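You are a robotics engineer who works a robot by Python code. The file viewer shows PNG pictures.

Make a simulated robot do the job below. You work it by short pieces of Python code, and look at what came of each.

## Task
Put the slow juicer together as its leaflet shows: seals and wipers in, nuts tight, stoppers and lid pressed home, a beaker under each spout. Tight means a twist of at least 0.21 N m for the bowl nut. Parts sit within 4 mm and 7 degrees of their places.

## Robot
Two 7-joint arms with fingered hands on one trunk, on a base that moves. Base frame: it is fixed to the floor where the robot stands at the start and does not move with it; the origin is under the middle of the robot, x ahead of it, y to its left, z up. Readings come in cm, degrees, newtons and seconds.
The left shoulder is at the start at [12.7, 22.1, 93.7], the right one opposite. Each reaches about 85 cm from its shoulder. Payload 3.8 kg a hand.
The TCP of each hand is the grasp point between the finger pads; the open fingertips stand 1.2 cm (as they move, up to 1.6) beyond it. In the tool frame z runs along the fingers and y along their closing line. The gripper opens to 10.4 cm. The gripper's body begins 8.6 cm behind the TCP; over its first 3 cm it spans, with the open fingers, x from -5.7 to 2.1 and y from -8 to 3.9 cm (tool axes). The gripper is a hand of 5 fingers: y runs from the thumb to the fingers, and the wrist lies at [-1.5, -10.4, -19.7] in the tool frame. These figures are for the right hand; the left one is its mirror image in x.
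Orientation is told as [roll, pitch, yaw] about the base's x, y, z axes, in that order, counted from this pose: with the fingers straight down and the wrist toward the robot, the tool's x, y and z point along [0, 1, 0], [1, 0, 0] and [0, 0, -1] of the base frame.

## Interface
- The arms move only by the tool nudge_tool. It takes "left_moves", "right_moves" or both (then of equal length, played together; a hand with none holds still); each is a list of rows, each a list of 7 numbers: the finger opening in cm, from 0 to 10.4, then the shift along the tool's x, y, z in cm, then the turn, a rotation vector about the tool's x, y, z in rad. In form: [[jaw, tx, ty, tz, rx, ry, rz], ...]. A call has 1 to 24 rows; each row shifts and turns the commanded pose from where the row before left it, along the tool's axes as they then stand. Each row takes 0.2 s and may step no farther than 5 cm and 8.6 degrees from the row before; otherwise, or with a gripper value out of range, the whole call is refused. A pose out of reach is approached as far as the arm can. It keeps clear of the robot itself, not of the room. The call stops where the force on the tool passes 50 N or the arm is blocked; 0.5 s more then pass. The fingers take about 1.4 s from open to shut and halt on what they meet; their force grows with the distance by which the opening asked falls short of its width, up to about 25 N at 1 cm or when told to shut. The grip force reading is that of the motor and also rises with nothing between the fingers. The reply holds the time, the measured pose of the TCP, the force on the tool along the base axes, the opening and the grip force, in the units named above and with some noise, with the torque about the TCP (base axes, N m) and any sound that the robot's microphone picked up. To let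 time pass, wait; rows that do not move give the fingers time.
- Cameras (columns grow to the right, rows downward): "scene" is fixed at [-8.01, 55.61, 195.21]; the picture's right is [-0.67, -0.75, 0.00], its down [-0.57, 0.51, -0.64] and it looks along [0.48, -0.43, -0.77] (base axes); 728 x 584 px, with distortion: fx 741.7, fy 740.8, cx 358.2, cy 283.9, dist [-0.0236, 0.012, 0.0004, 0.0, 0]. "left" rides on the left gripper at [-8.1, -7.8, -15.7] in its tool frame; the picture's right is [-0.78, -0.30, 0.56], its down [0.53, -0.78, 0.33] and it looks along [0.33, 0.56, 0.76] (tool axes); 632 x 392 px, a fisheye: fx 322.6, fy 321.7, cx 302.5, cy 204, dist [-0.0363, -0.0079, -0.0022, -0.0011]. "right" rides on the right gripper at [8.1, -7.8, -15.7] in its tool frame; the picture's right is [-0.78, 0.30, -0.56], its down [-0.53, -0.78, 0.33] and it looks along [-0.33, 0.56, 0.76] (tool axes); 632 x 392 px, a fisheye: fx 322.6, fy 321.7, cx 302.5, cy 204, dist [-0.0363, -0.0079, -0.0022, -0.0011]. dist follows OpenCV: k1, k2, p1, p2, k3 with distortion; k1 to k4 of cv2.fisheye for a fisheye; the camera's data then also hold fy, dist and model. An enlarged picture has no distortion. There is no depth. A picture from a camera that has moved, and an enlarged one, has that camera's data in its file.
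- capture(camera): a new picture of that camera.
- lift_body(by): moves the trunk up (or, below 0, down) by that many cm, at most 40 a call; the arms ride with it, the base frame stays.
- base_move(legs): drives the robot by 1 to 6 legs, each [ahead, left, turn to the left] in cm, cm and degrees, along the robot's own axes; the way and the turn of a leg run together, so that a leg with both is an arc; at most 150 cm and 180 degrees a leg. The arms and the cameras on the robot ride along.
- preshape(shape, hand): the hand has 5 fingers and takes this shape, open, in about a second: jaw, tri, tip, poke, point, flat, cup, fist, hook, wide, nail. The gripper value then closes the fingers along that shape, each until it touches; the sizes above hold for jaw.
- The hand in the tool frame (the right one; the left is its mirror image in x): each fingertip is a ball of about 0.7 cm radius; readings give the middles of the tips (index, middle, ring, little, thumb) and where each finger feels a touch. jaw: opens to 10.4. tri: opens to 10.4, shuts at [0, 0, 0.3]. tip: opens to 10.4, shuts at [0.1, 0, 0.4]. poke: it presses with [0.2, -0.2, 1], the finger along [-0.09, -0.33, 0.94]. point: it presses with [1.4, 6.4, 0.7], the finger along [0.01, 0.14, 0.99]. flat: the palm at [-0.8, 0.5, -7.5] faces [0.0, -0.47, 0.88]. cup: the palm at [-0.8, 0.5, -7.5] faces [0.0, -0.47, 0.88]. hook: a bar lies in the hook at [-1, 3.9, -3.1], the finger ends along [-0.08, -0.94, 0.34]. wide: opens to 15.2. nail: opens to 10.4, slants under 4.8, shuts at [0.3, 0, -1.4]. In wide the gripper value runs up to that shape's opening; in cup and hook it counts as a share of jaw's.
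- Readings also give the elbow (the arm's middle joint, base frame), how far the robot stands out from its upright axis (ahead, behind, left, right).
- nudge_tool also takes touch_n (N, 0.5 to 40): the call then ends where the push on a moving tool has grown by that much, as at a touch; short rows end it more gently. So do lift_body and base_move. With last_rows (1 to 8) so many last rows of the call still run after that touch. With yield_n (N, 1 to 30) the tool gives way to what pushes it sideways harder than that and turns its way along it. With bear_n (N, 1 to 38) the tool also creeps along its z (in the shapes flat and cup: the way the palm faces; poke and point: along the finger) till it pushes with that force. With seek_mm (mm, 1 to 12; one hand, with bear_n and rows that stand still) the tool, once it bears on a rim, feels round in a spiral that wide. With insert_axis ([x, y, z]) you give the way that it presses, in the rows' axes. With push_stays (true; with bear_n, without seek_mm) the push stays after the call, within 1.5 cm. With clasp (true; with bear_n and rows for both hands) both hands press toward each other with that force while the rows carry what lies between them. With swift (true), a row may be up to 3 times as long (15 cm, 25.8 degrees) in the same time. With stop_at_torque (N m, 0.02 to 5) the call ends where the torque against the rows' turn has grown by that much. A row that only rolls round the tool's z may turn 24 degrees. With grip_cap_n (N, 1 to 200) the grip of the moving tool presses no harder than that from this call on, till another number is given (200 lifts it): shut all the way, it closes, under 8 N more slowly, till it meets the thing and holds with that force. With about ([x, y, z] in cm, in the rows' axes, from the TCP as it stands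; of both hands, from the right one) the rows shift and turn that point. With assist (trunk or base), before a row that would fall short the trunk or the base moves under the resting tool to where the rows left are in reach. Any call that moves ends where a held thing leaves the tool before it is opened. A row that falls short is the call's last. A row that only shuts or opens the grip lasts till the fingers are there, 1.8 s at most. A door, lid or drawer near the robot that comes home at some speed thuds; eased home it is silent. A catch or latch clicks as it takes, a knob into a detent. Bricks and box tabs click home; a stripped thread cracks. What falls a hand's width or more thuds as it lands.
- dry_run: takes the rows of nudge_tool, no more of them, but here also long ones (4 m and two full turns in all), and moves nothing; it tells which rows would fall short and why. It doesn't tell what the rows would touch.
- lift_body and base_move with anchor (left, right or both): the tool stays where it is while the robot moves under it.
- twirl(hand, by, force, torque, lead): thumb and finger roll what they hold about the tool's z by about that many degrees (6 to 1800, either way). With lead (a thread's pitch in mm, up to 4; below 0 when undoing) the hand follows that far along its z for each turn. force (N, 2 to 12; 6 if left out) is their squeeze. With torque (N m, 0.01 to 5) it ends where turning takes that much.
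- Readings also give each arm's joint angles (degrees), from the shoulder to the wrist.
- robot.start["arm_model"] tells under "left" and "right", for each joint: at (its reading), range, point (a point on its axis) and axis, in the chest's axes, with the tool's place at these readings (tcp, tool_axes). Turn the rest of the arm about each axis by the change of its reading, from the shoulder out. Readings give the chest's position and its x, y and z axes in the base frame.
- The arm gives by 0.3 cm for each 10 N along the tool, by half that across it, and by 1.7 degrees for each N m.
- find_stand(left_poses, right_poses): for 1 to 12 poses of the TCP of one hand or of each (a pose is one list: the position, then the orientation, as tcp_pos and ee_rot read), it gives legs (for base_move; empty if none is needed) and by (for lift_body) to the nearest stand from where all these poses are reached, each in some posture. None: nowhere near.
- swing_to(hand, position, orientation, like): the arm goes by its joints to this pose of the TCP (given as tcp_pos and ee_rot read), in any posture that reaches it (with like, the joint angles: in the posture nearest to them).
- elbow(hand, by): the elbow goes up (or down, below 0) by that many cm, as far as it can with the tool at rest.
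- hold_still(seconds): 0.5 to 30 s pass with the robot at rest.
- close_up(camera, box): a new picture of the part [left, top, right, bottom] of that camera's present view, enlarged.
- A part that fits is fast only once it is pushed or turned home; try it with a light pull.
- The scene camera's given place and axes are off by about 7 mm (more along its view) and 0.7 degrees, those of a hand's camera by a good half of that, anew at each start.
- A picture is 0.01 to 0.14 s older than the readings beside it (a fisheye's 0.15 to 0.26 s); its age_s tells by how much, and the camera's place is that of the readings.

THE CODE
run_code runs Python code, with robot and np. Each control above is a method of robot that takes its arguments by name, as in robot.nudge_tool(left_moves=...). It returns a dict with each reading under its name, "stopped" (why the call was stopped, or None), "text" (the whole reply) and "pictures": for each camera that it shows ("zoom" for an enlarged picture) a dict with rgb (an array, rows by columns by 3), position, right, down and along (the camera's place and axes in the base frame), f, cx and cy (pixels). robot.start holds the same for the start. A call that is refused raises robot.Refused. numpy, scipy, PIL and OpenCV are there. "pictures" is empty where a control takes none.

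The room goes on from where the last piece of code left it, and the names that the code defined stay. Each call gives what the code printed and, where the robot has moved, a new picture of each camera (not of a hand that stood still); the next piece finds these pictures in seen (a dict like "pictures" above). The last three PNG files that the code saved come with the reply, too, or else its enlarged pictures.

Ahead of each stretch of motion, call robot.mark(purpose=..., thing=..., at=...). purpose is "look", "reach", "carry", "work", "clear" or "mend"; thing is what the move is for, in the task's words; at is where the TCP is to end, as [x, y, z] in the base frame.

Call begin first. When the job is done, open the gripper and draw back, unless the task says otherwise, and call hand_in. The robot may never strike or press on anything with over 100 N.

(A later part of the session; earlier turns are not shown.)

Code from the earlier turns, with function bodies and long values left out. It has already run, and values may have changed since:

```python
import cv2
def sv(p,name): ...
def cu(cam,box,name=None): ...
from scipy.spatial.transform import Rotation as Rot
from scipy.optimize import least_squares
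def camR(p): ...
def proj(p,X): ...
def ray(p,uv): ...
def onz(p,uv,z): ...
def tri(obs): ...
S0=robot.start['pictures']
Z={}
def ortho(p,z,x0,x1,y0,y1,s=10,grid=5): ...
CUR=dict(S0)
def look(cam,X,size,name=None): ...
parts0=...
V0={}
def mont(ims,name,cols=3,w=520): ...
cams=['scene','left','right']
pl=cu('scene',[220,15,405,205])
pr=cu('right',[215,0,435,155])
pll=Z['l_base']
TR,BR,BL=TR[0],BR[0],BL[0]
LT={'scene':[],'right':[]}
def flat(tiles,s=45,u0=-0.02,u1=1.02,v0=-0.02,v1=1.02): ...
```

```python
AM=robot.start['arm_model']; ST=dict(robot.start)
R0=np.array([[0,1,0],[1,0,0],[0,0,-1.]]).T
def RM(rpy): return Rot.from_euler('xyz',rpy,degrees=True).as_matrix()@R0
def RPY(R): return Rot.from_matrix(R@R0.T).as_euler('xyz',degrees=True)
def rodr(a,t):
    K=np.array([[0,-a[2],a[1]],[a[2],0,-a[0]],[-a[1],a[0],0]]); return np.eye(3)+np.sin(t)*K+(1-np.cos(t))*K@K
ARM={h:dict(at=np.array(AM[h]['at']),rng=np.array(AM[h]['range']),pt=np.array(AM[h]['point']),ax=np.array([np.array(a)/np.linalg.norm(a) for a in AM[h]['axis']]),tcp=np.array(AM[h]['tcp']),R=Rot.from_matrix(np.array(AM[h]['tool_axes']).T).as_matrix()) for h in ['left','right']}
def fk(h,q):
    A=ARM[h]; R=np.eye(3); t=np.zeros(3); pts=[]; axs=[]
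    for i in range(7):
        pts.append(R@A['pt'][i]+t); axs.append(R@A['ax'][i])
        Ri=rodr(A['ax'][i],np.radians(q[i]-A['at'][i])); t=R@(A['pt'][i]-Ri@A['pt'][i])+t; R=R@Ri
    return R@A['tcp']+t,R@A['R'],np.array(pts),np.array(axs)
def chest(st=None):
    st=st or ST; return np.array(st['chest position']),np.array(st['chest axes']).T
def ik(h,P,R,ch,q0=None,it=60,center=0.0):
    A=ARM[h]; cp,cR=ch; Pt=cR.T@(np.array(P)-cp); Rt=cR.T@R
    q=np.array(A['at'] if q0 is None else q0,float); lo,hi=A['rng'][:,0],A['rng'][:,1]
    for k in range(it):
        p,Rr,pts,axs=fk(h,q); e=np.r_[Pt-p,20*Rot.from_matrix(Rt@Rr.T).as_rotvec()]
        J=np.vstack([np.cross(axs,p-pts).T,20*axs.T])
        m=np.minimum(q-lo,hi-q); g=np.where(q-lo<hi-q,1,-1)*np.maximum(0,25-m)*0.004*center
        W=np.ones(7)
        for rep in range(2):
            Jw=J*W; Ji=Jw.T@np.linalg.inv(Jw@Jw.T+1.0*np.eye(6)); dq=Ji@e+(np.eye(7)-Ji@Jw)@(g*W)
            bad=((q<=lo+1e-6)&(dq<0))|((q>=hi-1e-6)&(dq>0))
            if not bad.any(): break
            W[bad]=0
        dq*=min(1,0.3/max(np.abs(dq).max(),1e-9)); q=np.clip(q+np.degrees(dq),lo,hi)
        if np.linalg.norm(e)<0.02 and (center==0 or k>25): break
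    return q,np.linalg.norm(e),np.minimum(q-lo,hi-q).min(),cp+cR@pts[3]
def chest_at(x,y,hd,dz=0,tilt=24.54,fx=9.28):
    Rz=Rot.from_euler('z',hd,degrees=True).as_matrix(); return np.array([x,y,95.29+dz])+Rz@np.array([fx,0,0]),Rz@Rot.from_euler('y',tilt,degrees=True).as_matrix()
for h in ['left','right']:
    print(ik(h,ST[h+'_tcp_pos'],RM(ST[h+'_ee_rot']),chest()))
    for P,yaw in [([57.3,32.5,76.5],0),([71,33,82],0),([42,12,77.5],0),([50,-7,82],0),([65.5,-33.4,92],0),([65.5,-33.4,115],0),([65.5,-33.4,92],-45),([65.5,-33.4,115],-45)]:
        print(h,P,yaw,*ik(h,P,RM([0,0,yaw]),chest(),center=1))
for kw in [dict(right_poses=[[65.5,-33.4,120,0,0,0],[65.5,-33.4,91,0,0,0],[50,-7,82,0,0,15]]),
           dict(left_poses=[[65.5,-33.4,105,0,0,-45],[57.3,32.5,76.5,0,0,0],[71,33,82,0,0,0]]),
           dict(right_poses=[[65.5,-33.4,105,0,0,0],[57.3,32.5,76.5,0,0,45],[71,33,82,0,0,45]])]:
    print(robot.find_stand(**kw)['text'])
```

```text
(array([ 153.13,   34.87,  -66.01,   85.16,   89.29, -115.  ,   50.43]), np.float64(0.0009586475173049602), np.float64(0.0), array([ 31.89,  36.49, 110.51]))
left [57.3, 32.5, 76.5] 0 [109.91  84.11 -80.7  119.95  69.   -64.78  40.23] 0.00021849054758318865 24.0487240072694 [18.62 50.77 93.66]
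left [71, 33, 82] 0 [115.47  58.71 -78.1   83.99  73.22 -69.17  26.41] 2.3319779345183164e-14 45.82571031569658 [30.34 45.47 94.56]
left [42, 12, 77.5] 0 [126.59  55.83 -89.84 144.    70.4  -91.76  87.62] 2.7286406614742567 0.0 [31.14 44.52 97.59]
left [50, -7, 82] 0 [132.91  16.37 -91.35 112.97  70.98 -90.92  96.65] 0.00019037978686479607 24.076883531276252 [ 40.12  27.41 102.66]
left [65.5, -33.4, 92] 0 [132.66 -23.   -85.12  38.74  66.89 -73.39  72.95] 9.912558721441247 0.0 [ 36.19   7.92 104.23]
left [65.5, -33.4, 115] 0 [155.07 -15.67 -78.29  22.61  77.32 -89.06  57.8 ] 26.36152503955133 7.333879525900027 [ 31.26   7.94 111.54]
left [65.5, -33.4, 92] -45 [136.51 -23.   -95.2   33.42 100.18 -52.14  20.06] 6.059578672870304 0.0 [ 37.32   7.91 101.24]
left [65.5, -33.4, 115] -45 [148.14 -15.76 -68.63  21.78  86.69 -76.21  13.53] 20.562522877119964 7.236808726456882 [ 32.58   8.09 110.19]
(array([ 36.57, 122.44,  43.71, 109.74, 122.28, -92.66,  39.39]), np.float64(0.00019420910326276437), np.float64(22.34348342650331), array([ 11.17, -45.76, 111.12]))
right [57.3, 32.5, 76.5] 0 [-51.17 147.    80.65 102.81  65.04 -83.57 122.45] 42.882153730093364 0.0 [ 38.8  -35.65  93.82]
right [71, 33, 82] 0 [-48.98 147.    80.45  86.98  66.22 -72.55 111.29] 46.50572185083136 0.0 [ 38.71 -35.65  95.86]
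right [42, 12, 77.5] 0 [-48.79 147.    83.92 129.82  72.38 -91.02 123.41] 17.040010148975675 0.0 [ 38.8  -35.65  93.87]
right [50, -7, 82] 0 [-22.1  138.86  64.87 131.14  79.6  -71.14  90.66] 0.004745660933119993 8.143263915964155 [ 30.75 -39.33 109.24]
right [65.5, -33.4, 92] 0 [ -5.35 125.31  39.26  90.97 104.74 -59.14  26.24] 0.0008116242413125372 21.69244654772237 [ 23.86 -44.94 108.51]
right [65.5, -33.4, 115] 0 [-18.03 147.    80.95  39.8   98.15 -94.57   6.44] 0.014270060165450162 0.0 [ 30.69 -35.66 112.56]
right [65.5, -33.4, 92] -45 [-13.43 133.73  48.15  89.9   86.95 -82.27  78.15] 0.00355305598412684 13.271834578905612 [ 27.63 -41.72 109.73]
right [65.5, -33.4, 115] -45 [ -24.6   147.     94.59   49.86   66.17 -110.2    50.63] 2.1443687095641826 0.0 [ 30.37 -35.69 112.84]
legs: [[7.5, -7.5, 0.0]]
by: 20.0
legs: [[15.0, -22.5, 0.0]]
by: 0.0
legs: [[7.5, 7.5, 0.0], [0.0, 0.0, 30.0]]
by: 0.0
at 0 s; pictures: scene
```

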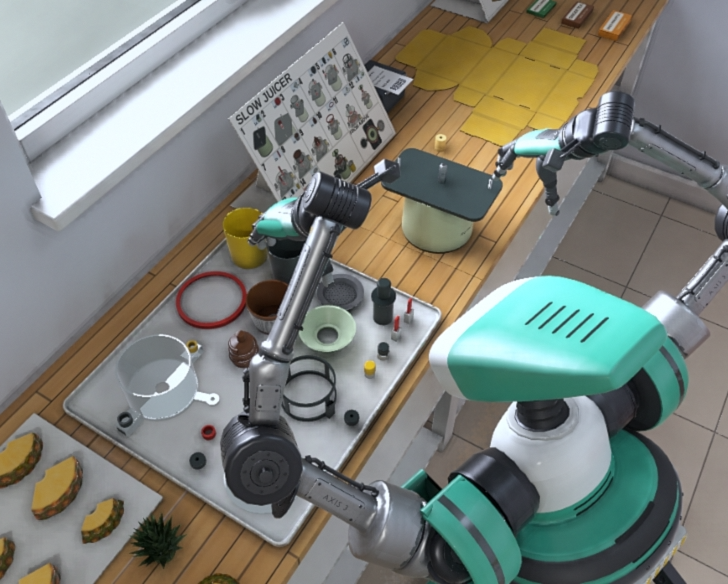

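```python
CORR={c:np.zeros(6) for c in cams}   # rotvec (rad, camera axes), shift (cm, camera axes)
def camname(p):
    if 'cam' in p: return p['cam']
    return 'scene' if p['position'][2]>190 else None
def fixp(p,corr=None):
    c=(corr or CORR)[p['cam']]; Rc=camR(p); U,_,Vt=np.linalg.svd(Rc); Rc=U@Vt
    R2=Rot.from_rotvec(c[:3]).as_matrix().T@Rc; q=dict(p); q['position']=np.array(p['position'])+c[3:]@Rc
    q['right'],q['down'],q['along']=R2; q['fixed']=True; return q
for c in cams: S0[c]['cam']=c
for k,p in Z.items(): p['cam']={'s':'scene','l':'left','r':'right'}[k[0]]
for (k,c),p in V0.items():
    if p is not None: p['cam']=c
pl['cam']='scene'; pr['cam']='right'
for c in LT:
    for p in LT[c]: p['cam']=c
_cu=cu
def cu(cam,box,name=None):
    p=_cu(cam,box,name); p['cam']=cam; return p
def M(k,c,u,v):
    p=V0[k,c]; s=max(p['rgb'].shape[:2])/520; u=u%520; v=v%520; return (p,((u+.5)*s-.5,(v+.5)*s-.5))
OBS={}
OBS['nut1']=[M('nut1','scene',246,171),M('nut1','left',758,262),M('nut1','right',1309,226)]
OBS['ystop']=[M('ystop','scene',248,677),M('ystop','left',769,771),M('ystop','right',1340,767)]
OBS['dstop']=[M('wip1','scene',143,356),M('ystop','left',949,608),M('wip1','right',1111,207)]
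OBS['seal']=[M('seal','scene',231,179),M('seal','left',769,274),M('seal','right',1191,458)]
OBS['ear']=[M('bowl','scene',428,787),M('seal','left',838,44),M('cage','right',1305,585)]
OBS['ysock']=[M('bowl','scene',358,606),M('bowl','left',908,648),M('auger','right',1319,638)]
OBS['auger']=[M('auger','scene',229,620),M('auger','left',717,746),M('auger','right',1341,732)]
OBS['pusher']=[M('pusher','scene',254,93),M('pusher','left',760,214),M('sieve','right',1250,877)]
OBS['funnelhole']=[M('funnel','scene',255,727),M('funnel','left',763,787),M('funnel','right',1351,818)]
OBS['wip1']=[M('wip1','scene',253,124),M('wip1','left',770,229),M('wip1','right',1344,217)]
OBS['wip2']=[M('pusher','scene',403,191),M('wip1','left',913,102),M('pusher','right',1382,401)]
OBS['farstud']=[(Z['s_base'],(177,141)),(Z['l_base'],(305,412)),(Z['r_base'],(386,94))]
OBS['nearstud']=[(Z['s_base'],(571,237)),(Z['r_base'],(449,519))]
OBS['shaft']=[(Z['s_base'],(367,172)),(Z['l_base'],(480,376))]
OBS['spacer']=[(Z['s_base'],(357,54)),(Z['l_base'],(423,335))]
OBS['TR']=[(pl,(458,22)),(pr,(576,290)),(pll,(204,147))]
# leaflet points through the flattened pictures
def flatpt(u,v,s=45):
    eu=BR-BL; ev=TR-BR; return BL+(-0.02+u/(np.linalg.norm(eu)*s))*eu+(1.02-v/(np.linalg.norm(ev)*s))*ev
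for i,(a,b) in enumerate([((1599,1043),(1601,1057)),((1638,1304),(1640,1318)),((1722,1177),(1725,1190)),((1250,184),(1250,200)),((1911,160),(1911,172)),((73,562),(84,586)),((381,957),(387,980)),((637,186),(640,207))]):
    OBS['leaf%d'%i]=[(pl,proj(pl,flatpt(*a))[0]),(pr,proj(pr,flatpt(*b))[0])]
SIG={'scene':np.r_[np.radians([0.4]*3),0.35,0.35,0.6],'left':np.r_[np.radians([0.25]*3),0.22,0.22,0.3],'right':np.r_[np.radians([0.25]*3),0.22,0.22,0.3]}
def ba(verbose=True,sig=0.0007):
    # points are eliminated by triangulation; residual = angular miss
    pics={}; rows=[]
    for j,(k,ob) in enumerate(OBS.items()):
        for p,uv in ob:
            Rc=camR(p); d=ray(p,uv)[0]; dc=np.linalg.solve(Rc.T,d); U,_,Vt=np.linalg.svd(Rc)
            rows.append((j,cams.index(p['cam']),np.array(p['position']),U@Vt,dc/np.linalg.norm(dc)))
    J=np.array([r[0] for r in rows]); C=np.array([r[1] for r in rows]); O=np.array([r[2] for r in rows]); RC=np.array([r[3] for r in rows]); DC=np.array([r[4] for r in rows]); n=len(OBS)
    sg=np.where(C==0,sig*0.6,sig*1.3)
    def res(x,full=False):
        x=x.reshape(3,6); Rs=Rot.from_rotvec(x[:,:3]).as_matrix()
        d=np.einsum('nij,nj->ni',Rs[C],DC); d=np.einsum('ni,nij->nj',d,RC); o=O+np.einsum('ni,nij->nj',x[C,3:],RC)
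        Mx=np.eye(3)-d[:,:,None]*d[:,None,:]; w=np.ones(len(J))
        for it in range(2):
            A=np.zeros((n,3,3)); b=np.zeros((n,3)); np.add.at(A,J,Mx*w[:,None,None]); np.add.at(b,J,np.einsum('nij,nj->ni',Mx,o)*w[:,None])
            X=np.linalg.solve(A+1e-9*np.eye(3),b[...,None])[...,0]; dist=np.linalg.norm(X[J]-o,axis=1); s=np.hypot(dist*sg,0.03); w=1/s**2
        e=np.einsum('nij,nj->ni',Mx,X[J]-o)
        if full: return X,np.linalg.norm(e,axis=1)
        return np.r_[(e/s[:,None]).ravel(),np.concatenate([x[i]/SIG[c] for i,c in enumerate(cams)])]
    r=least_squares(res,np.concatenate([CORR[c] for c in cams]),loss='soft_l1',f_scale=1.5,x_scale=np.concatenate([SIG[c] for c in cams]))
    cov=np.linalg.inv(r.jac.T@r.jac); sd=np.sqrt(np.diag(cov)).reshape(3,6)
    for i,c in enumerate(cams):
        CORR[c]=r.x[6*i:6*i+6].copy(); print(c,np.degrees(CORR[c][:3]),CORR[c][3:],'+-',np.degrees(sd[i,:3]),sd[i,3:])
    X,e=res(r.x,True); global PT; PT={k:X[j] for j,k in enumerate(OBS)}
    if verbose:
        for j,k in enumerate(OBS):
            if not k.startswith('_'): print(k,X[j],e[J==j])
    print('median miss',np.median(e))
ba()
```

```text
scene [-0.06  0.13 -0.15] [-0.07  0.27  0.43] +- [0.16 0.15 0.18] [0.31 0.32 0.63]
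left [ 0.04 -0.07  0.16] [-0.1  -0.19  0.21] +- [0.18 0.19 0.17] [0.19 0.19 0.25]
right [ 0.14 -0.26 -0.12] [ 0.03  0.2  -0.33] +- [0.19 0.18 0.17] [0.18 0.21 0.27]
nut1 [42.13 12.08 78.17] [0.05 0.03 0.02]
ystop [47.38  2.92 79.38] [0.04 0.01 0.02]
dstop [48.85 -1.87 79.45] [0.04 0.02 0.01]
seal [57.07 32.7  77.27] [0.03 0.03 0.04]
ear [62.22 28.24 76.83] [0.01 0.02 0.03]
ysock [73.04 25.07 79.57] [0.07 0.07 0.02]
auger [66.37 18.05 83.46] [0.02 0.04 0.04]
pusher [55.4  -7.95 87.53] [0.05 0.04 0.01]
funnelhole [58.54  3.68 77.96] [0.02 0.01 0.01]
wip1 [50.23 -6.64 83.01] [0.   0.02 0.02]
wip2 [ 51.64 -11.39  83.03] [0.02 0.02 0.01]
farstud [ 75.39 -30.76  92.19] [0.08 0.1  0.05]
nearstud [ 58.13 -40.07  92.07] [0.03 0.02]
shaft [ 65.47 -33.31  95.27] [0. 0.]
spacer [ 84.27 -53.89  79.88] [0.1 0.1]
TR [110.   -45.46 102.4 ] [0.03 0.02 0.02]
leaf0 [ 97.07 -41.47  82.84] [0. 0.]
leaf1 [ 94.45 -43.09  77.92] [0.01 0.01]
leaf2 [ 96.35 -44.48  80.32] [0.01 0.  ]
leaf3 [104.26 -31.4   99.14] [0. 0.]
leaf4 [108.52 -45.24  99.57] [0. 0.]
leaf5 [93.13 -7.85 91.86] [0. 0.]
leaf6 [ 90.66 -15.58  84.35] [0.04 0.04]
leaf7 [100.55 -18.51  99.08] [0.01 0.01]
median miss 0.01947393905647761
at 0 s; pictures: none, as the robot has not moved
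```

```python
from scipy.ndimage import map_coordinates, gaussian_filter
def F(p): return p if p.get('fixed') else fixp(p)
def gimg(p,sg=1.2):
    if '_g' not in p:
        im=np.log(p['rgb'].astype(np.float32)+25); p['_g']=cv2.GaussianBlur(im,(0,0),sg)
    return p['_g']
def samp(im,uv):
    sh=uv.shape[:-1]; u=uv.reshape(-1,sh[-1],2).astype(np.float32)
    return cv2.remap(im,u[...,0],u[...,1],cv2.INTER_LINEAR,borderMode=cv2.BORDER_REPLICATE).reshape(sh+(3,))
def cpts(c,ph,ax=None):
    P=np.stack([c[3]*np.cos(ph),c[3]*np.sin(ph),0*ph],1)
    if len(c)>4: P=P@Rot.from_rotvec([c[4],c[5],0]).as_matrix().T
    return P+np.array(c[:3])
def cfit(pics,c0,free=(0,1,2,3),search=(0.25,0.12,0.06,0.05),arcs=None,N=120,show=None,quiet=False,thr=0.012):
    c=np.array(c0,float); free=list(free); fp=[F(p) for p in pics]; G=[gimg(p) for p in pics]
    for s in search:
        E=[]
        for i,p in enumerate(fp):
            a=(arcs[i] if arcs and arcs[i] is not None else [(0,360)])
            ph=np.radians(np.concatenate([np.arange(a0,a1,360/N) for a0,a1 in a]))
            uv=proj(p,cpts(c,ph)); t=proj(p,cpts(c,ph+1e-3))-uv; n=np.stack([t[:,1],-t[:,0]],1); n/=np.linalg.norm(n,axis=1)[:,None]
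            sc=p['f']/np.dot(c[:3]-p['position'],p['along']) if p.get('model')!='fisheye' else p['f']/np.linalg.norm(c[:3]-p['position'])
            k=max(2.5,s*sc); o=np.arange(-np.ceil(k)-1,np.ceil(k)+1.1,0.5)
            v=samp(G[i],uv[:,None,:]+n[:,None,:]*o[None,:,None]); g=np.linalg.norm(v[:,2:]-v[:,:-2],axis=2); o=o[1:-1]
            pk=np.zeros_like(g); pk[:,1:-1]=np.where((g[:,1:-1]>=g[:,2:])&(g[:,1:-1]>g[:,:-2]),g[:,1:-1],0)
            j=np.argmax(np.sqrt(pk)*np.exp(-0.5*(o/k)**2),1); ii=np.arange(len(ph)); H,W=p['rgb'].shape[:2]
            ok=(pk[ii,j]>thr)&(uv[:,0]>3)&(uv[:,0]<W-3)&(uv[:,1]>3)&(uv[:,1]<H-3); j=np.clip(j,1,len(o)-2)
            a_,b_,c_=g[ii,j-1],g[ii,j],g[ii,j+1]; off=o[j]+0.25*(a_-c_)/np.minimum(a_-2*b_+c_,-1e-9)
            E.append((ph[ok],(uv+n*off[:,None])[ok],n[ok],sc))
        def res(x):
            cc=c.copy(); cc[free]=x
            return np.concatenate([((proj(p,cpts(cc,e[0]))-e[1])*e[2]).sum(1)/e[3] for p,e in zip(fp,E) if len(e[0])])
        r=least_squares(res,c[free],loss='cauchy',f_scale=max(s/4,0.012)); c[free]=r.x
    if not quiet: print('  circle',np.round(c,2),'inl %.2f'%np.mean(np.abs(r.fun)<0.03),len(r.fun))
    return c
def draw(p,circs=(),pts=(),lines=(),col=(0,255,0)):
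    q=F(p); im=p['rgb'].copy(); ph=np.linspace(0,2*np.pi,90)
    for c in circs:
        for u in proj(q,cpts(np.array(c,float),ph)):
            if np.abs(u).max()<5000: cv2.circle(im,(int(round(u[0]*16)),int(round(u[1]*16))),14,col,-1,cv2.LINE_AA,4)
    for X in pts:
        u=proj(q,X)[0]
        if np.abs(u).max()<5000: cv2.drawMarker(im,(int(round(u[0])),int(round(u[1]))),(255,0,255),cv2.MARKER_CROSS,10,1)
    for L in lines:
        L=np.array(L,float); LL=np.concatenate([np.linspace(L[i],L[i+1],8) for i in range(len(L)-1)])
        cv2.polylines(im,[np.round(proj(q,LL)*16).astype(np.int32)],False,(0,255,255),1,cv2.LINE_AA,4)
    return im
def cinit(obs,z0):
    # obs: list of (picture,[pixels on the circle])
    Ps=np.vstack([np.atleast_2d(onz(F(p),uv,z0)) for p,uv in obs]); c0=[*Ps.mean(0)[:2],z0,np.linalg.norm(Ps-Ps.mean(0),axis=1).mean()]
    def res(x):
        z=x[2] if len(obs)>1 else z0
        Ps=np.vstack([np.atleast_2d(onz(F(p),uv,z)) for p,uv in obs]); return np.r_[np.hypot(Ps[:,0]-x[0],Ps[:,1]-x[1])-x[3],(x[2]-z0)*1e-3]
    r=least_squares(res,c0); return r.x
def MM(k,c,L): return (V0[k,c],[M(k,c,*u)[1] for u in L])
C={}
def vs(k,cs=cams): return [V0[k,c] for c in cs if V0[k,c] is not None]
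def go(name,k,z0,**L):
    c=cinit([MM(k,c,l) for c,l in L.items()],z0); print(name,c,end=''); C[name]=cfit(vs(k,L.keys()),c,search=(0.08,0.05,0.04))
go('seal_o','seal',77.3,scene=[(166,185),(297,172),(240,124),(225,236)],left=[(735,272),(770,231),(768,317),(803,275)])
go('seal_i','seal',77.3,scene=[(184,183),(279,176),(237,137),(226,221)],left=[(743,273),(769,242),(768,306),(795,275)])
go('bowl_o','bowl',84,scene=[(107,690),(250,575),(356,660),(210,781),(150,607)],left=[(609,790),(735,624),(839,750),(720,912),(800,860)])
go('bowl_hole','bowl',76.5,scene=[(238,755),(265,731),(285,746),(258,770)],left=[(790,797),(815,772),(808,824)])
go('cage_o','cage',82,scene=[(300,546),(412,660),(270,778),(195,577),(180,750)],left=[(606,745),(745,606),(924,780),(790,926),(660,872)],right=[(1169,760),(1300,694),(1519,815),(1380,882)])
go('str_o','strainer',83,scene=[(109,150),(265,29),(240,252),(150,222)],left=[(576,265),(765,87),(918,215),(725,411)],right=[(1196,185),(1280,141),(1484,275),(1400,337)])
go('ring_o','ring',76.8,scene=[(82,215),(285,57),(444,170),(245,338)],left=[(590,340),(825,95),(988,240),(745,489)],right=[(1158,225),(1255,170),(1509,350)])
go('ring_i','ring',76.8,scene=[(103,215),(285,73),(423,175),(245,320)],left=[(609,330),(825,118),(958,250),(750,463)],right=[(1181,235),(1260,184),(1491,350)])
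go('fun_o','funnel',81,scene=[(260,556),(417,685),(255,823),(95,730)],left=[(570,770),(763,606),(958,770),(765,939)],right=[(1170,760),(1285,673),(1504,805),(1390,900)])
go('fun_hole','funnel',78,scene=[(193,727),(255,678),(317,727),(255,779)],left=[(693,787),(763,726),(833,787),(763,848)],right=[(1292,812),(1340,777),(1412,825),(1362,859)])
go('sieve_o','sieve',77.5,scene=[(270,566),(429,690),(98,695),(300,817)],left=[(583,800),(800,640),(979,775),(770,946)],right=[(1140,745),(1275,634),(1515,815),(1390,933)])
go('push_fl','pusher',84,scene=[(179,170),(324,172),(250,229),(200,130)],left=[(665,257),(829,255),(745,313),(690,208)],right=[(1271,255),(1432,270),(1345,324)])
go('nut_o','nut1',78.2,scene=[(173,170),(321,170),(246,109),(246,234)],left=[(685,250),(745,195),(835,280),(775,338)],right=[(1170,222),(1300,157),(1440,240),(1310,302)])
ims=[]
for k,names in [('bowl',['bowl_o','bowl_hole']),('cage',['cage_o']),('strainer',['str_o']),('ring',['ring_o','ring_i']),('funnel',['fun_o','fun_hole']),('sieve',['sieve_o'])]:
    for c in ['scene','left']: ims.append(draw(V0[k,c],[C[n] for n in names]))
mont(ims[:6],'a.png'); mont(ims[6:],'b.png')
mont([V0[k,c] for k in ['ybeak','dbeak'] for c in cams],'c.png')
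```

```text
seal_o [57.05 32.71 77.34  1.17]  circle [57.07 32.7  77.23  1.23] inl 0.98 239
seal_i [57.04 32.7  77.36  0.87]  circle [57.07 32.7  77.34  0.87] inl 1.00 240
bowl_o [70.56 33.88 84.31  6.59]  circle [70.47 33.93 84.46  6.6 ] inl 0.75 223
bowl_hole [70.33 33.86 76.86  1.28]  circle [70.49 33.88 76.67  1.32] inl 0.72 221
cage_o [51.27 14.53 82.05  5.15]  circle [51.36 14.67 81.91  5.22] inl 0.75 341
str_o [69.64  8.61 82.95  4.71]  circle [69.73  8.63 82.89  4.73] inl 0.88 347
ring_o [81.85 14.94 77.08  7.15]  circle [81.9  14.98 77.1   7.14] inl 0.81 322
ring_i [81.86 14.98 77.12  6.29]  circle [81.88 14.98 77.12  6.28] inl 0.77 330
fun_o [58.64  3.68 80.2   5.47]  circle [58.67  3.71 80.16  5.49] inl 0.87 354
fun_hole [58.62  3.68 77.85  2.07]  circle [58.64  3.7  77.88  2.08] inl 0.80 359
sieve_o [65.36 -5.45 77.62  4.79]  circle [65.37 -5.43 77.65  4.79] inl 0.82 328
push_fl [55.46 -7.94 83.35  2.45]  circle [55.45 -7.9  83.38  2.45] inl 0.66 311
nut_o [42.09 12.07 78.17  1.34]  circle [42.1  12.09 78.09  1.35] inl 0.70 312
at 0 s; pictures: a.png, b.png, c.png
```

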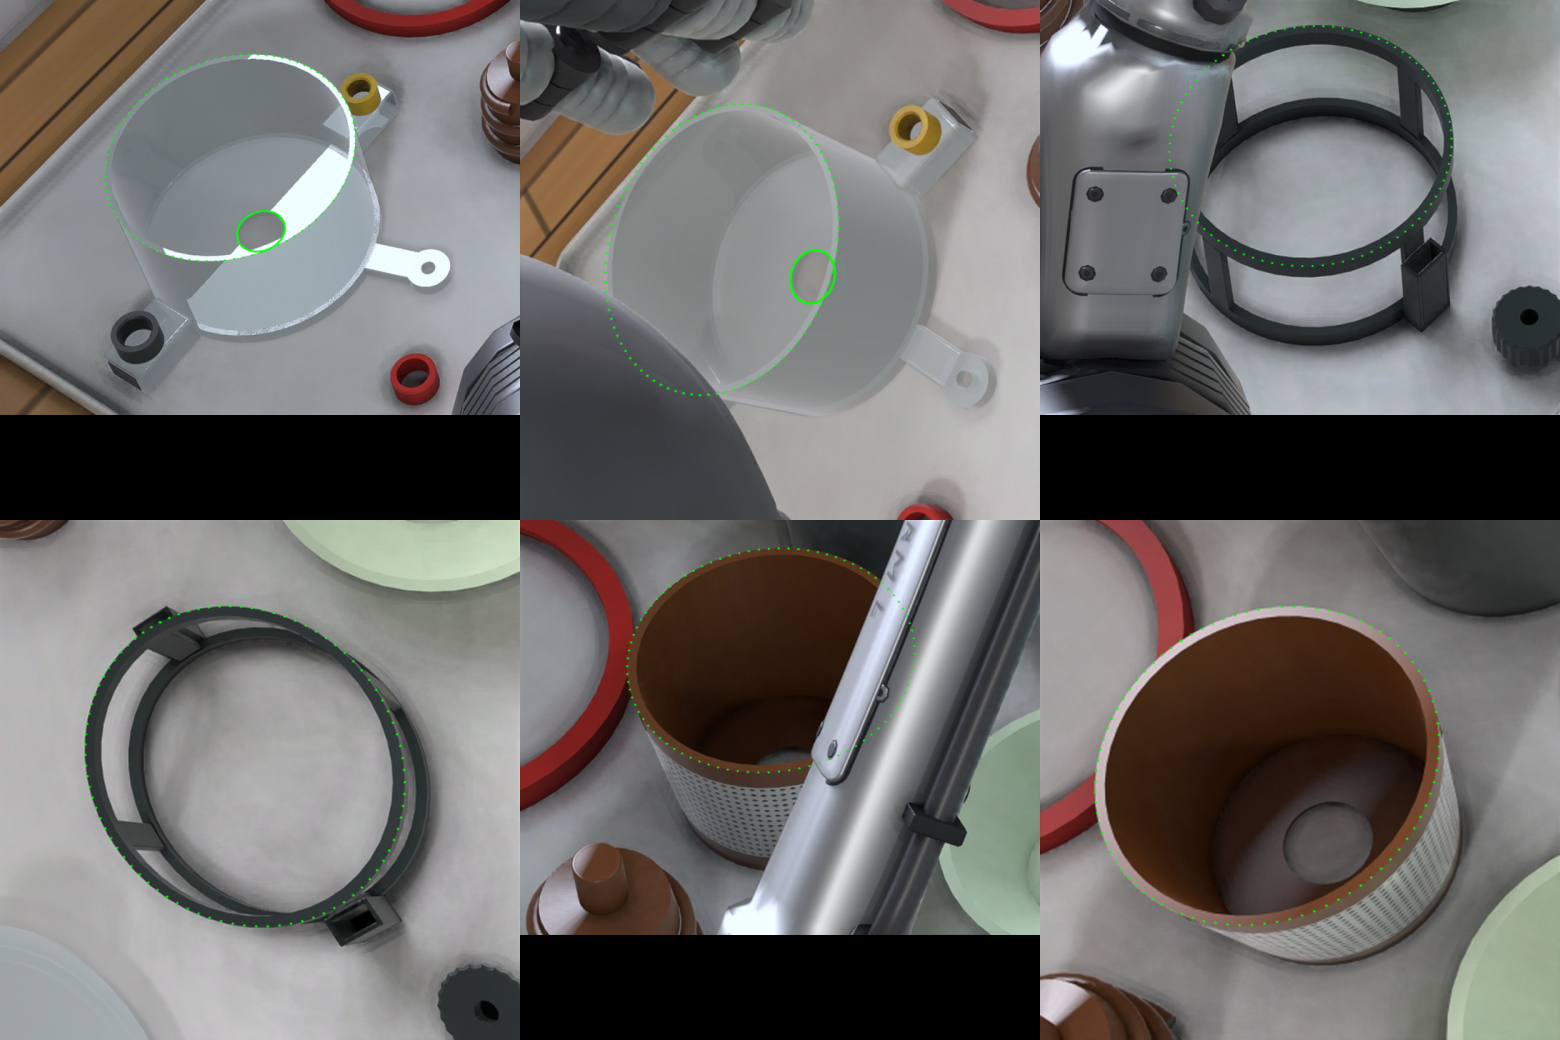

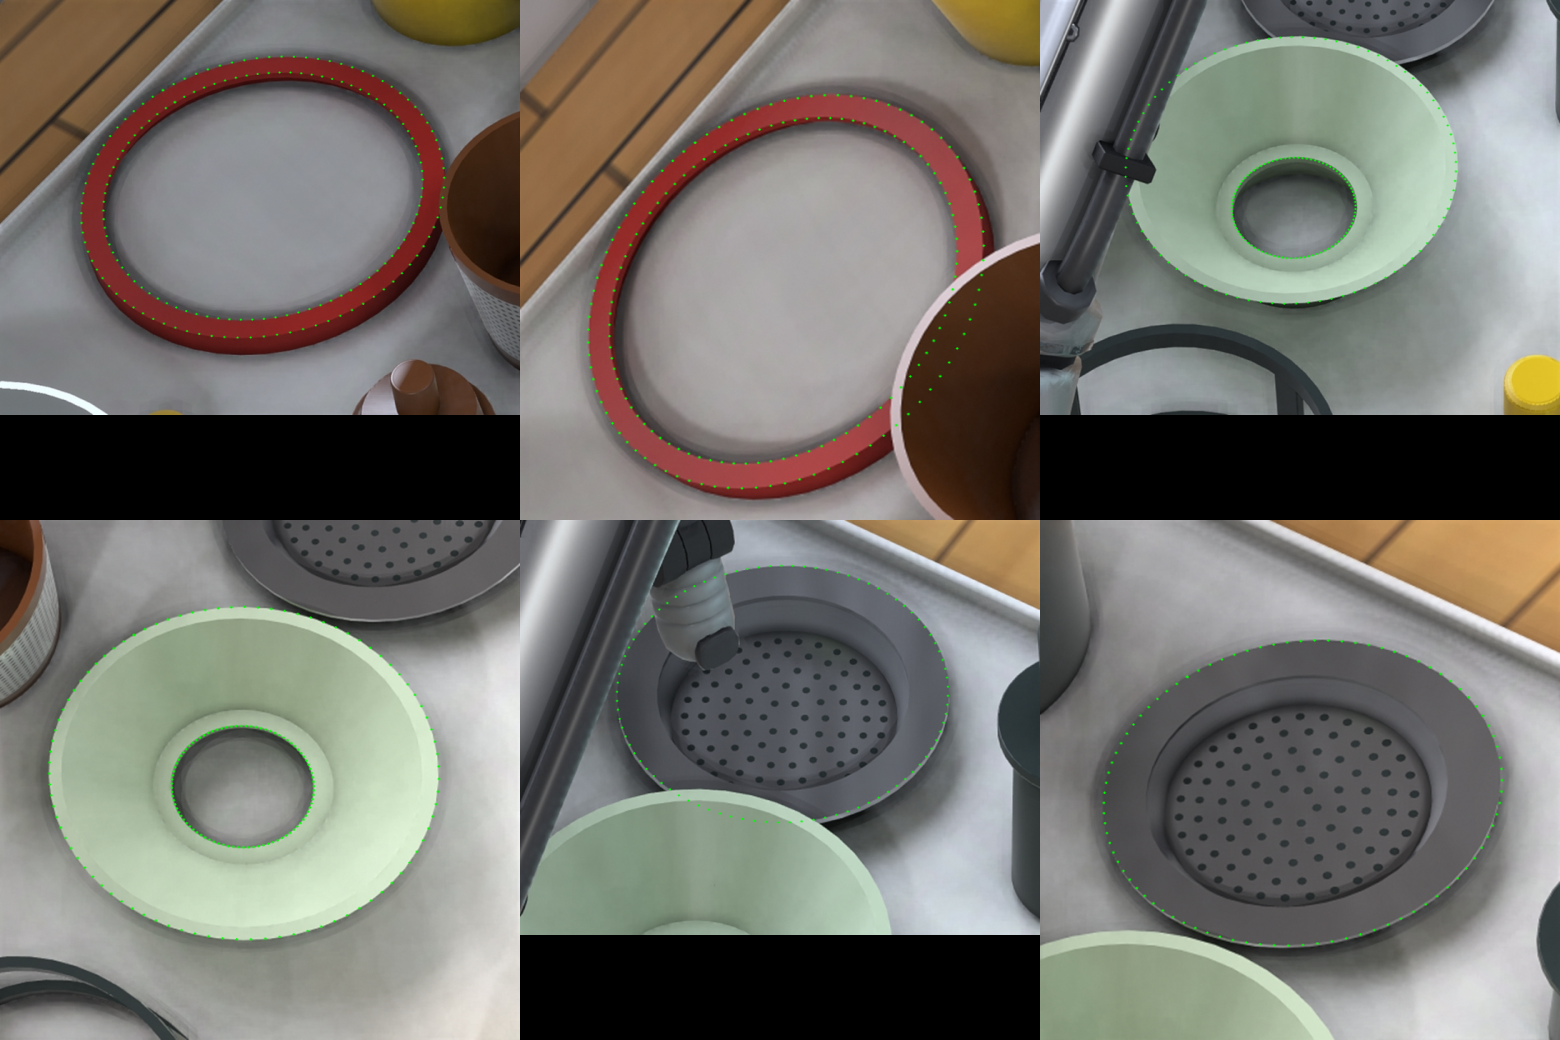

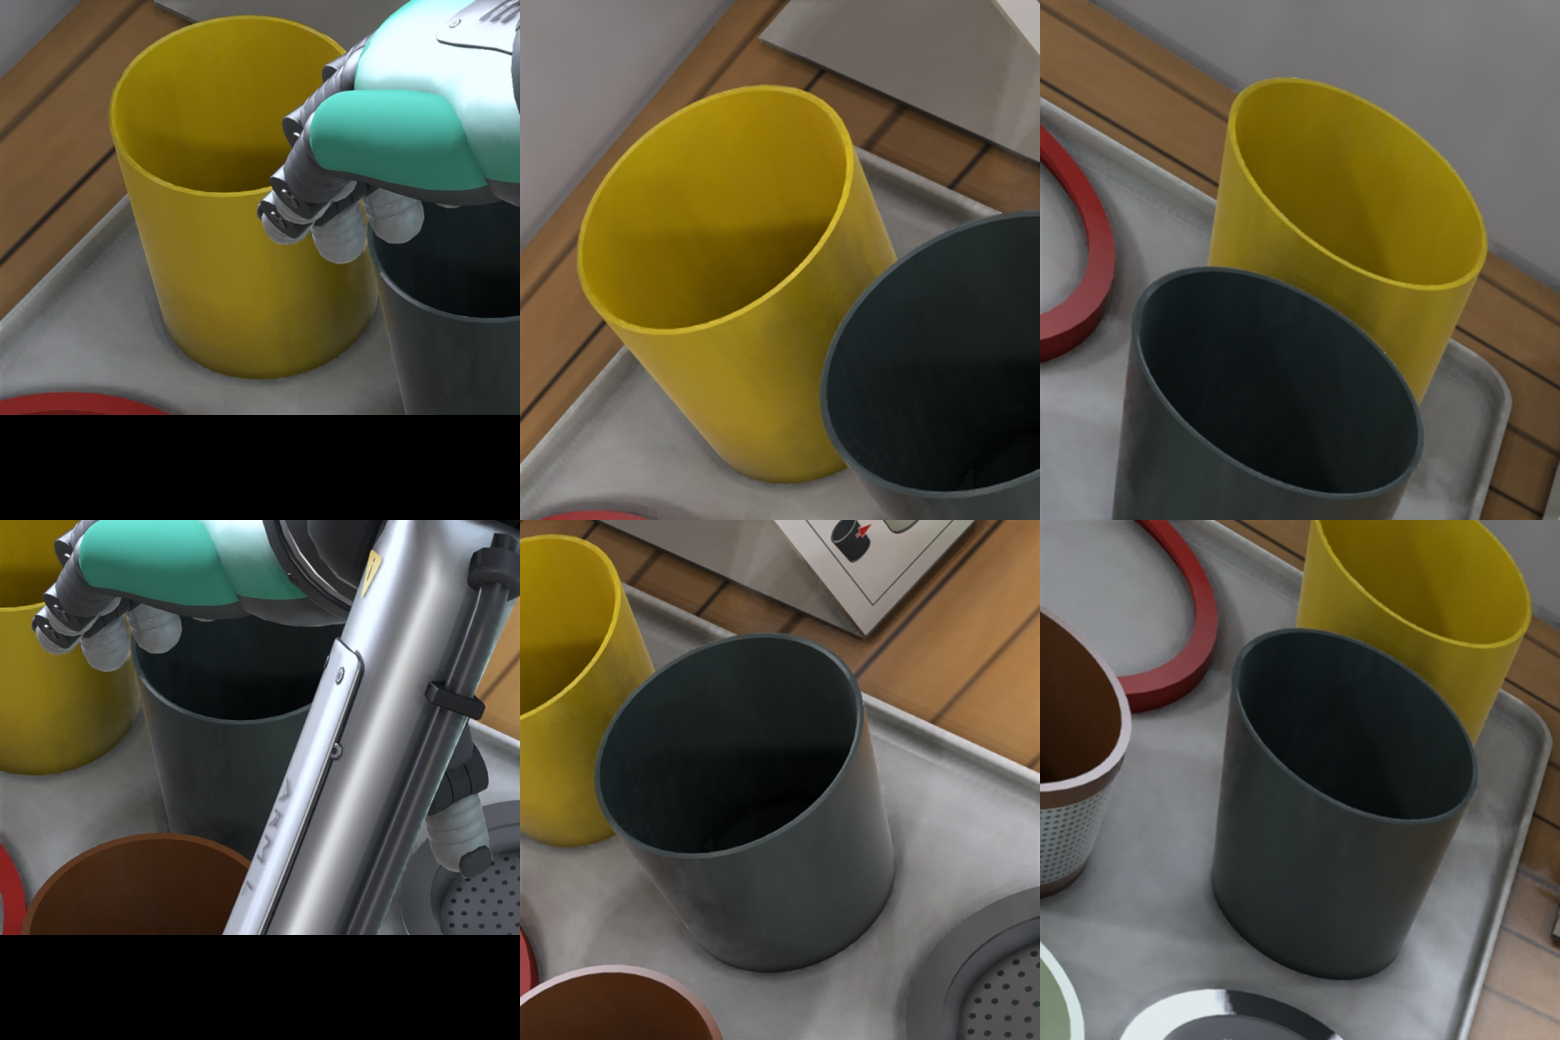

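```python
go('yb_o','ybeak',86,scene=[(110,115),(245,16),(215,195),(330,48)],left=[(579,255),(775,85),(853,160),(660,333)],right=[(1228,130),(1280,78),(1486,245),(1425,289)])
go('db_o','dbeak',87,scene=[(132,650),(240,723),(170,700)],left=[(597,775),(780,633),(864,710),(695,857)],right=[(1232,680),(1290,629),(1477,770),(1415,822)])
def T(obs): X,e=tri([(F(p),u) for p,u in obs]); return X,e
print('cage slot near corners')
for a,b,c in [((363,782),(846,921),(1233,880)),((392,757),(888,896),(1277,875)),((407,767),(900,921),(1289,897)),((379,793),(860,947),(1262,901))]:
    print(T([M('cage','scene',*a),M('cage','left',*b)]))
print('far slot',[onz(F(V0['cage','left']),M('cage','left',*u)[1],80.1) for u in [(654,630),(688,606)]])
print('wiper top', [onz(F(V0['wip1','right']),M('wip1','right',*u)[1],83.0) for u in [(1317,210),(1371,222),(1315,217),(1370,229)]])
print('dsock',onz(F(V0['bowl','scene']),M('bowl','scene',135,850)[1],79.57))
sv(ortho(F(Z['s_bowl']),76.8,56,84,20,48,26,grid=2),'a.png')
pb=Z['s_base']; sv(np.hstack([ortho(F(pb),89.9,52,80,-46,-21,26,grid=2),ortho(F(Z['r_base']),89.9,52,80,-46,-21,26,grid=2)]),'b.png')
mont([V0['lid','left'],V0['lid','right'],V0['base','scene'],V0['nut2','scene'],V0['dstop','scene'],V0['wip2','scene']],'c.png')
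```

```text
yb_o [87.    1.83 86.    4.33]  circle [86.98  1.82 86.04  4.39] inl 0.75 336
db_o [76.32 -1.4  86.23  4.33]  circle [76.44 -1.35 86.11  4.39] inl 0.77 322
cage slot near corners
(array([45.96, 14.82, 80.33]), array([0.02, 0.02]))
(array([46.17, 13.25, 80.09]), array([0.03, 0.03]))
(array([45.36, 13.25, 80.39]), array([0.06, 0.06]))
(array([45.12, 14.77, 80.56]), array([0.04, 0.04]))
far slot [array([57.22, 16.02, 80.1 ]), array([57.44, 14.44, 80.1 ])]
wiper top [array([50.06, -6.11, 83.  ]), array([50.49, -7.15, 83.  ]), array([49.88, -6.19, 83.  ]), array([50.32, -7.25, 83.  ])]
dsock [67.71 42.7  79.57]
at 0 s; pictures: a.png, b.png, c.png
```

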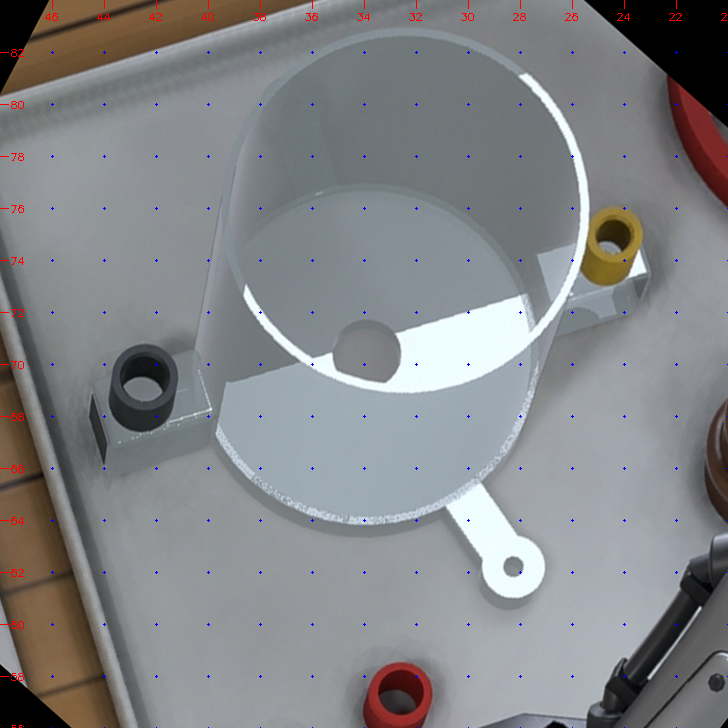

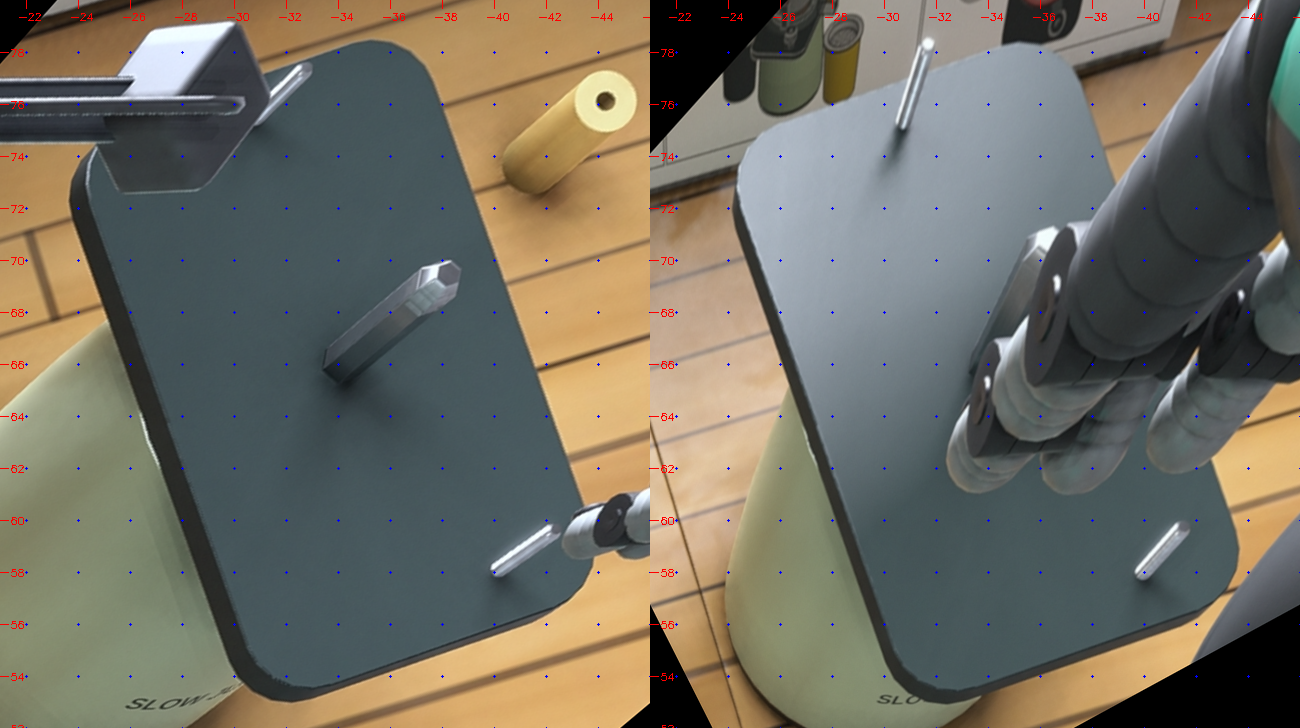

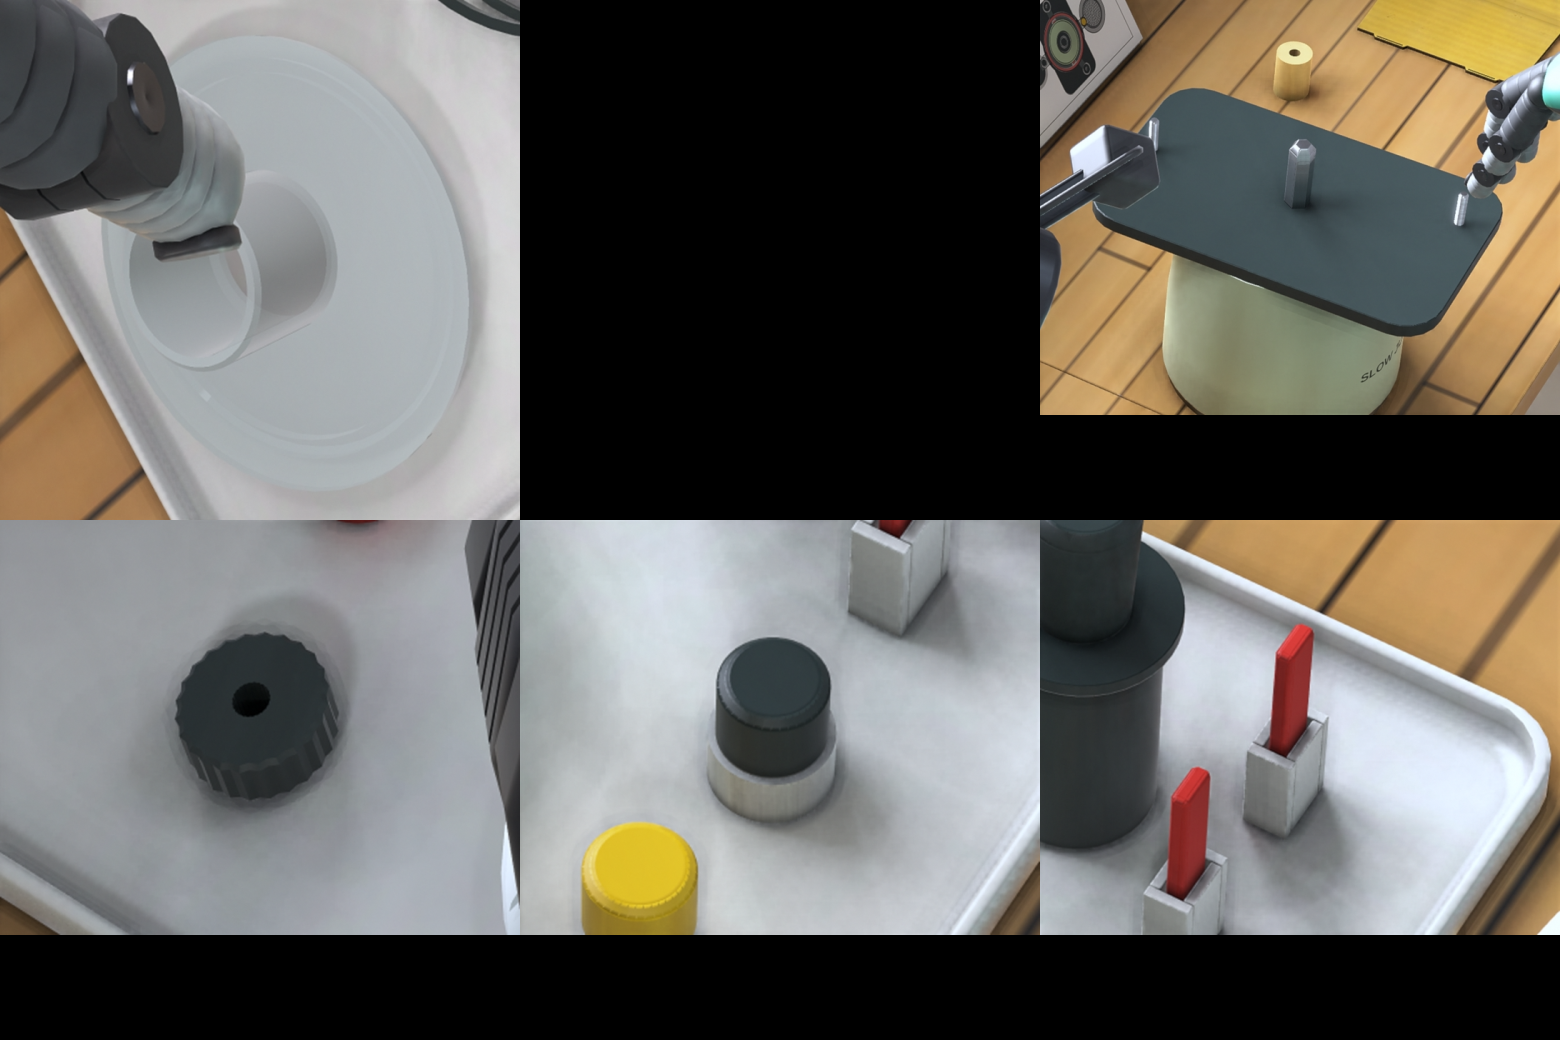

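```python
import time
J=np.array([65.95,-34.1])
QL=np.array([120,50,-80,90,70,-70,40.]); QR=np.array([120,50,80,90,-70,-70,-40.]); QR2=np.array([0,125,45,95,100,-65,30.])
for q in [QL]: print(fk('left',q)[0],RPY(chest()[1]@fk('left',q)[1]))
for q in [QR,QR2,[120,50,80,90,-70,70,-40.],[120,50,-80,90,-70,70,-40.],[120,50,-80,90,70,-70,40.]]: print(fk('right',q)[0],RPY(chest()[1]@fk('right',q)[1]),fk('right',q)[2][3])
for q in [ARM['left']['at']]: print(fk('left',q)[0],fk('left',q)[2][3], fk('right',q)[0],fk('right',q)[2][3],fk('right',q)[1],fk('left',q)[1])
rng=np.random.default_rng(0)
def sols(h,P,R,ch,n=25):
    out=[]
    for i in range(n):
        q0=rng.uniform(ARM[h]['rng'][:,0],ARM[h]['rng'][:,1]); q,e,m,el=ik(h,P,R,ch,q0,it=80,center=1)
        if e<0.1: out.append((m,q,el))
    out.sort(key=lambda t:-t[0]); return out
t=time.time()
for s in sols('right',[65.9,-34,100],RM([0,0,0]),chest_at(14,-18,0)): print(*s)
print(time.time()-t)
```

```text
[60.61 21.14 16.99] [-2.62 -4.25 -2.82]
[  3.9  -79.27 -15.95] [   2.47    2.43 -102.65] [ 18.02 -46.36   8.73]
[ 48.22 -31.07  25.64] [-3.57 -5.29  0.98] [  6.05 -44.83  18.48]
[-23.79 -68.44  13.71] [160.23 -60.86  20.18] [ 18.02 -46.36   8.73]
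[54.92 -9.27 18.48] [ 27.7   72.06 -76.35] [ 21.88 -42.61  10.97]
[ 60.59 -21.14  16.99] [ 2.62 -4.26  2.81] [ 21.88 -42.61  10.97]
[30.17 13.91 35.12] [14.53 36.35 23.41] [ 30.16 -13.92  35.12] [ 14.52 -36.35  23.41] [[ 0.    0.91  0.41]
 [ 1.   -0.    0.  ]
 [ 0.    0.41 -0.91]] [[-0.    0.91  0.41]
 [ 1.    0.   -0.  ]
 [-0.    0.41 -0.91]]
21.508748874841586 [-21.3  125.49  87.97 113.77  95.36 -91.81  59.27] [ 40.87 -62.17 107.06]
17.055976056509337 [   3.45  129.94   59.61  113.78  -73.44   77.89 -123.44] [ 35.69 -60.83 112.49]
16.485195106464317 [  4.87 130.51  57.94 113.77 107.38 -76.96  56.28] [ 35.33 -60.65 112.85]
14.516319825497618 [ -37.51  126.7   106.38  113.77   88.7  -100.48   59.58] [ 44.04 -61.8  103.52]
13.437722943364577 [ 140.55   52.92  -71.44  113.75  -92.16  101.56 -120.47] [ 44.4  -61.69 103.09]
12.946576387934044 [ 12.02 134.05  49.38 113.77 112.04 -71.88  54.39] [ 33.4  -59.45 114.76]
12.248720825071217 [  13.18  134.75   47.95  113.78  -67.1    70.98 -126.01] [ 33.05 -59.2  115.09]
10.545943099469852 [ 135.67   51.75  -65.81  113.75   85.57 -104.45   59.37] [ 45.42 -61.32 101.91]
5.421250961000055 [ 21.59 141.58  37.26 113.77 120.93 -63.52  49.9 ] [ 30.21 -56.56 117.74]
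0.5451183319091797
at 0 s; pictures: none, as the robot has not moved
```

```python
def jp(r,a,z): a=np.radians(a+19.4); return [J[0]+r*np.cos(a),J[1]+r*np.sin(a),z]
def best(h,P,ch,yaws,q0=QL):
    b=(-99,None)
    for y in yaws:
        q,e,m,el=ik(h,P,RM([0,0,y]),ch,q0,it=50,center=1)
        s=m if e<0.1 else -e
        if s>b[0]: b=(s,y)
    return b
ys=range(-75,76,25)
tests=[('left','seal',[57,32.7,77],ys),('left','bowl',[70.5,34,83],ys),('left','nut2',[53.5,37.5,77.5],ys),('left','lid',[43,30,82],ys),('left','ring',[82,15,77],ys),('left','cage',[51.4,14.7,82],ys),('left','db',[76.4,-1.4,85],ys),
('left','J91',jp(0,0,91),ys),('left','J104',jp(0,0,104),ys),('left','J108',jp(0,0,108),ys),('left','far',jp(10,0,93),[-90,-70,-50,-30]),
('right','nut1',[42,12,77.5],ys),('right','ystop',[47.4,3,78.5],ys),('right','wip',[50,-6.6,82],[-70,20,110]),('right','yb',[87,1.8,85],ys),('right','str',[69.7,8.6,82],ys),('right','fun',[58.7,3.7,80],ys),('right','ring',[82,15,77],ys),
('right','near',jp(10,197.5,93),[-70,-50,-30,-10]),('right','far',jp(10,0,93),[50,70,90,110]),('right','J110',jp(0,0,110),ys),('right','J119',jp(0,0,119),ys),('right','ybP',jp(13,-90,85),[20,40])]
stands=[(14,-18,0),(14,-18,10),(16,-25,10),(16,-25,0),(12,-12,-10),(14,-18,-10),(18,-20,5)]
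print('           ',stands)
for h,n,P,yw in tests:
    print('%5s %6s'%(h,n),'  '.join('%5.0f@%4s'%best(h,P,chest_at(*s),yw) for s in stands))
```

```text
[(14, -18, 0), (14, -18, 10), (16, -25, 10), (16, -25, 0), (12, -12, -10), (14, -18, -10), (18, -20, 5)]
 left   seal    37@ -50     41@ -50     46@ -25     31@ -50     27@ -75     23@ -50     37@ -50
 left   bowl    47@   0     48@   0     47@   0     46@   0     44@ -25     40@ -25     47@   0
 left   nut2    32@ -50     41@ -25     44@ -25     29@ -25     21@ -75     21@ -50     31@ -50
 left    lid    17@ -75     26@ -50     24@ -50     15@ -50      5@ -75      5@ -75     15@ -75
 left   ring    55@ -25     55@ -25     54@   0     54@ -25     50@ -25     51@ -25     53@ -25
 left   cage    15@ -75     20@ -75     26@ -75     24@ -75      8@ -75     14@ -75     14@ -75
 left     db    45@ -50     45@ -50     44@ -25     43@ -50     42@ -50     38@ -50     42@ -50
 left    J91    32@ -75     18@ -50     31@ -50     43@ -75     36@ -75     42@ -75     31@ -75
 left   J104    25@ -50     11@ -50     25@ -50     30@ -75     28@ -50     30@ -75     24@ -50
 left   J108    22@ -50      6@ -50     22@ -50     26@ -75     24@ -50     26@ -75     21@ -50
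 left    far    31@ -50     13@ -50     28@ -50     39@ -50     36@ -50     39@ -70     30@ -50
right   nut1     6@  75     17@  75      3@  75     -5@  75      7@  75     -3@  75      4@  75
right  ystop    26@  75     22@  25     24@  75     12@  75     27@  75     15@  75     24@  75
right    wip    28@ 110     18@ 110     26@ 110     30@ 110     34@ 110     30@ 110     20@ 110
right     yb    -1@  25     23@  50      3@  25     -4@  25     -4@  25     -6@  50     15@  50
right    str    12@  50     30@  75     16@  75     -1@  75      6@  50     -3@  75     19@  75
right    fun    27@  75     36@  75     28@  75     14@  75     24@  75     13@  75     30@  75
right   ring    -6@  50     -1@  50     -4@  50    -10@  50     -9@  75    -12@  50     -3@  50
right   near     6@ -10      1@ -10      0@ -30      5@ -10     17@ -10     13@ -10      0@ -30
right    far    37@  50     35@  50     36@  50     38@  50     36@  50     38@  50     36@  50
right   J110    19@  50     13@  50     16@  75     21@  50     20@  25     22@  50     16@  50
right   J119     8@  50      2@  50      6@  50     11@  50     11@  25     11@  25      5@  50
right    ybP    34@  40     29@  40     19@  40     25@  40     44@  20     42@  40     21@  40
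at 0 s; pictures: none, as the robot has not moved
```

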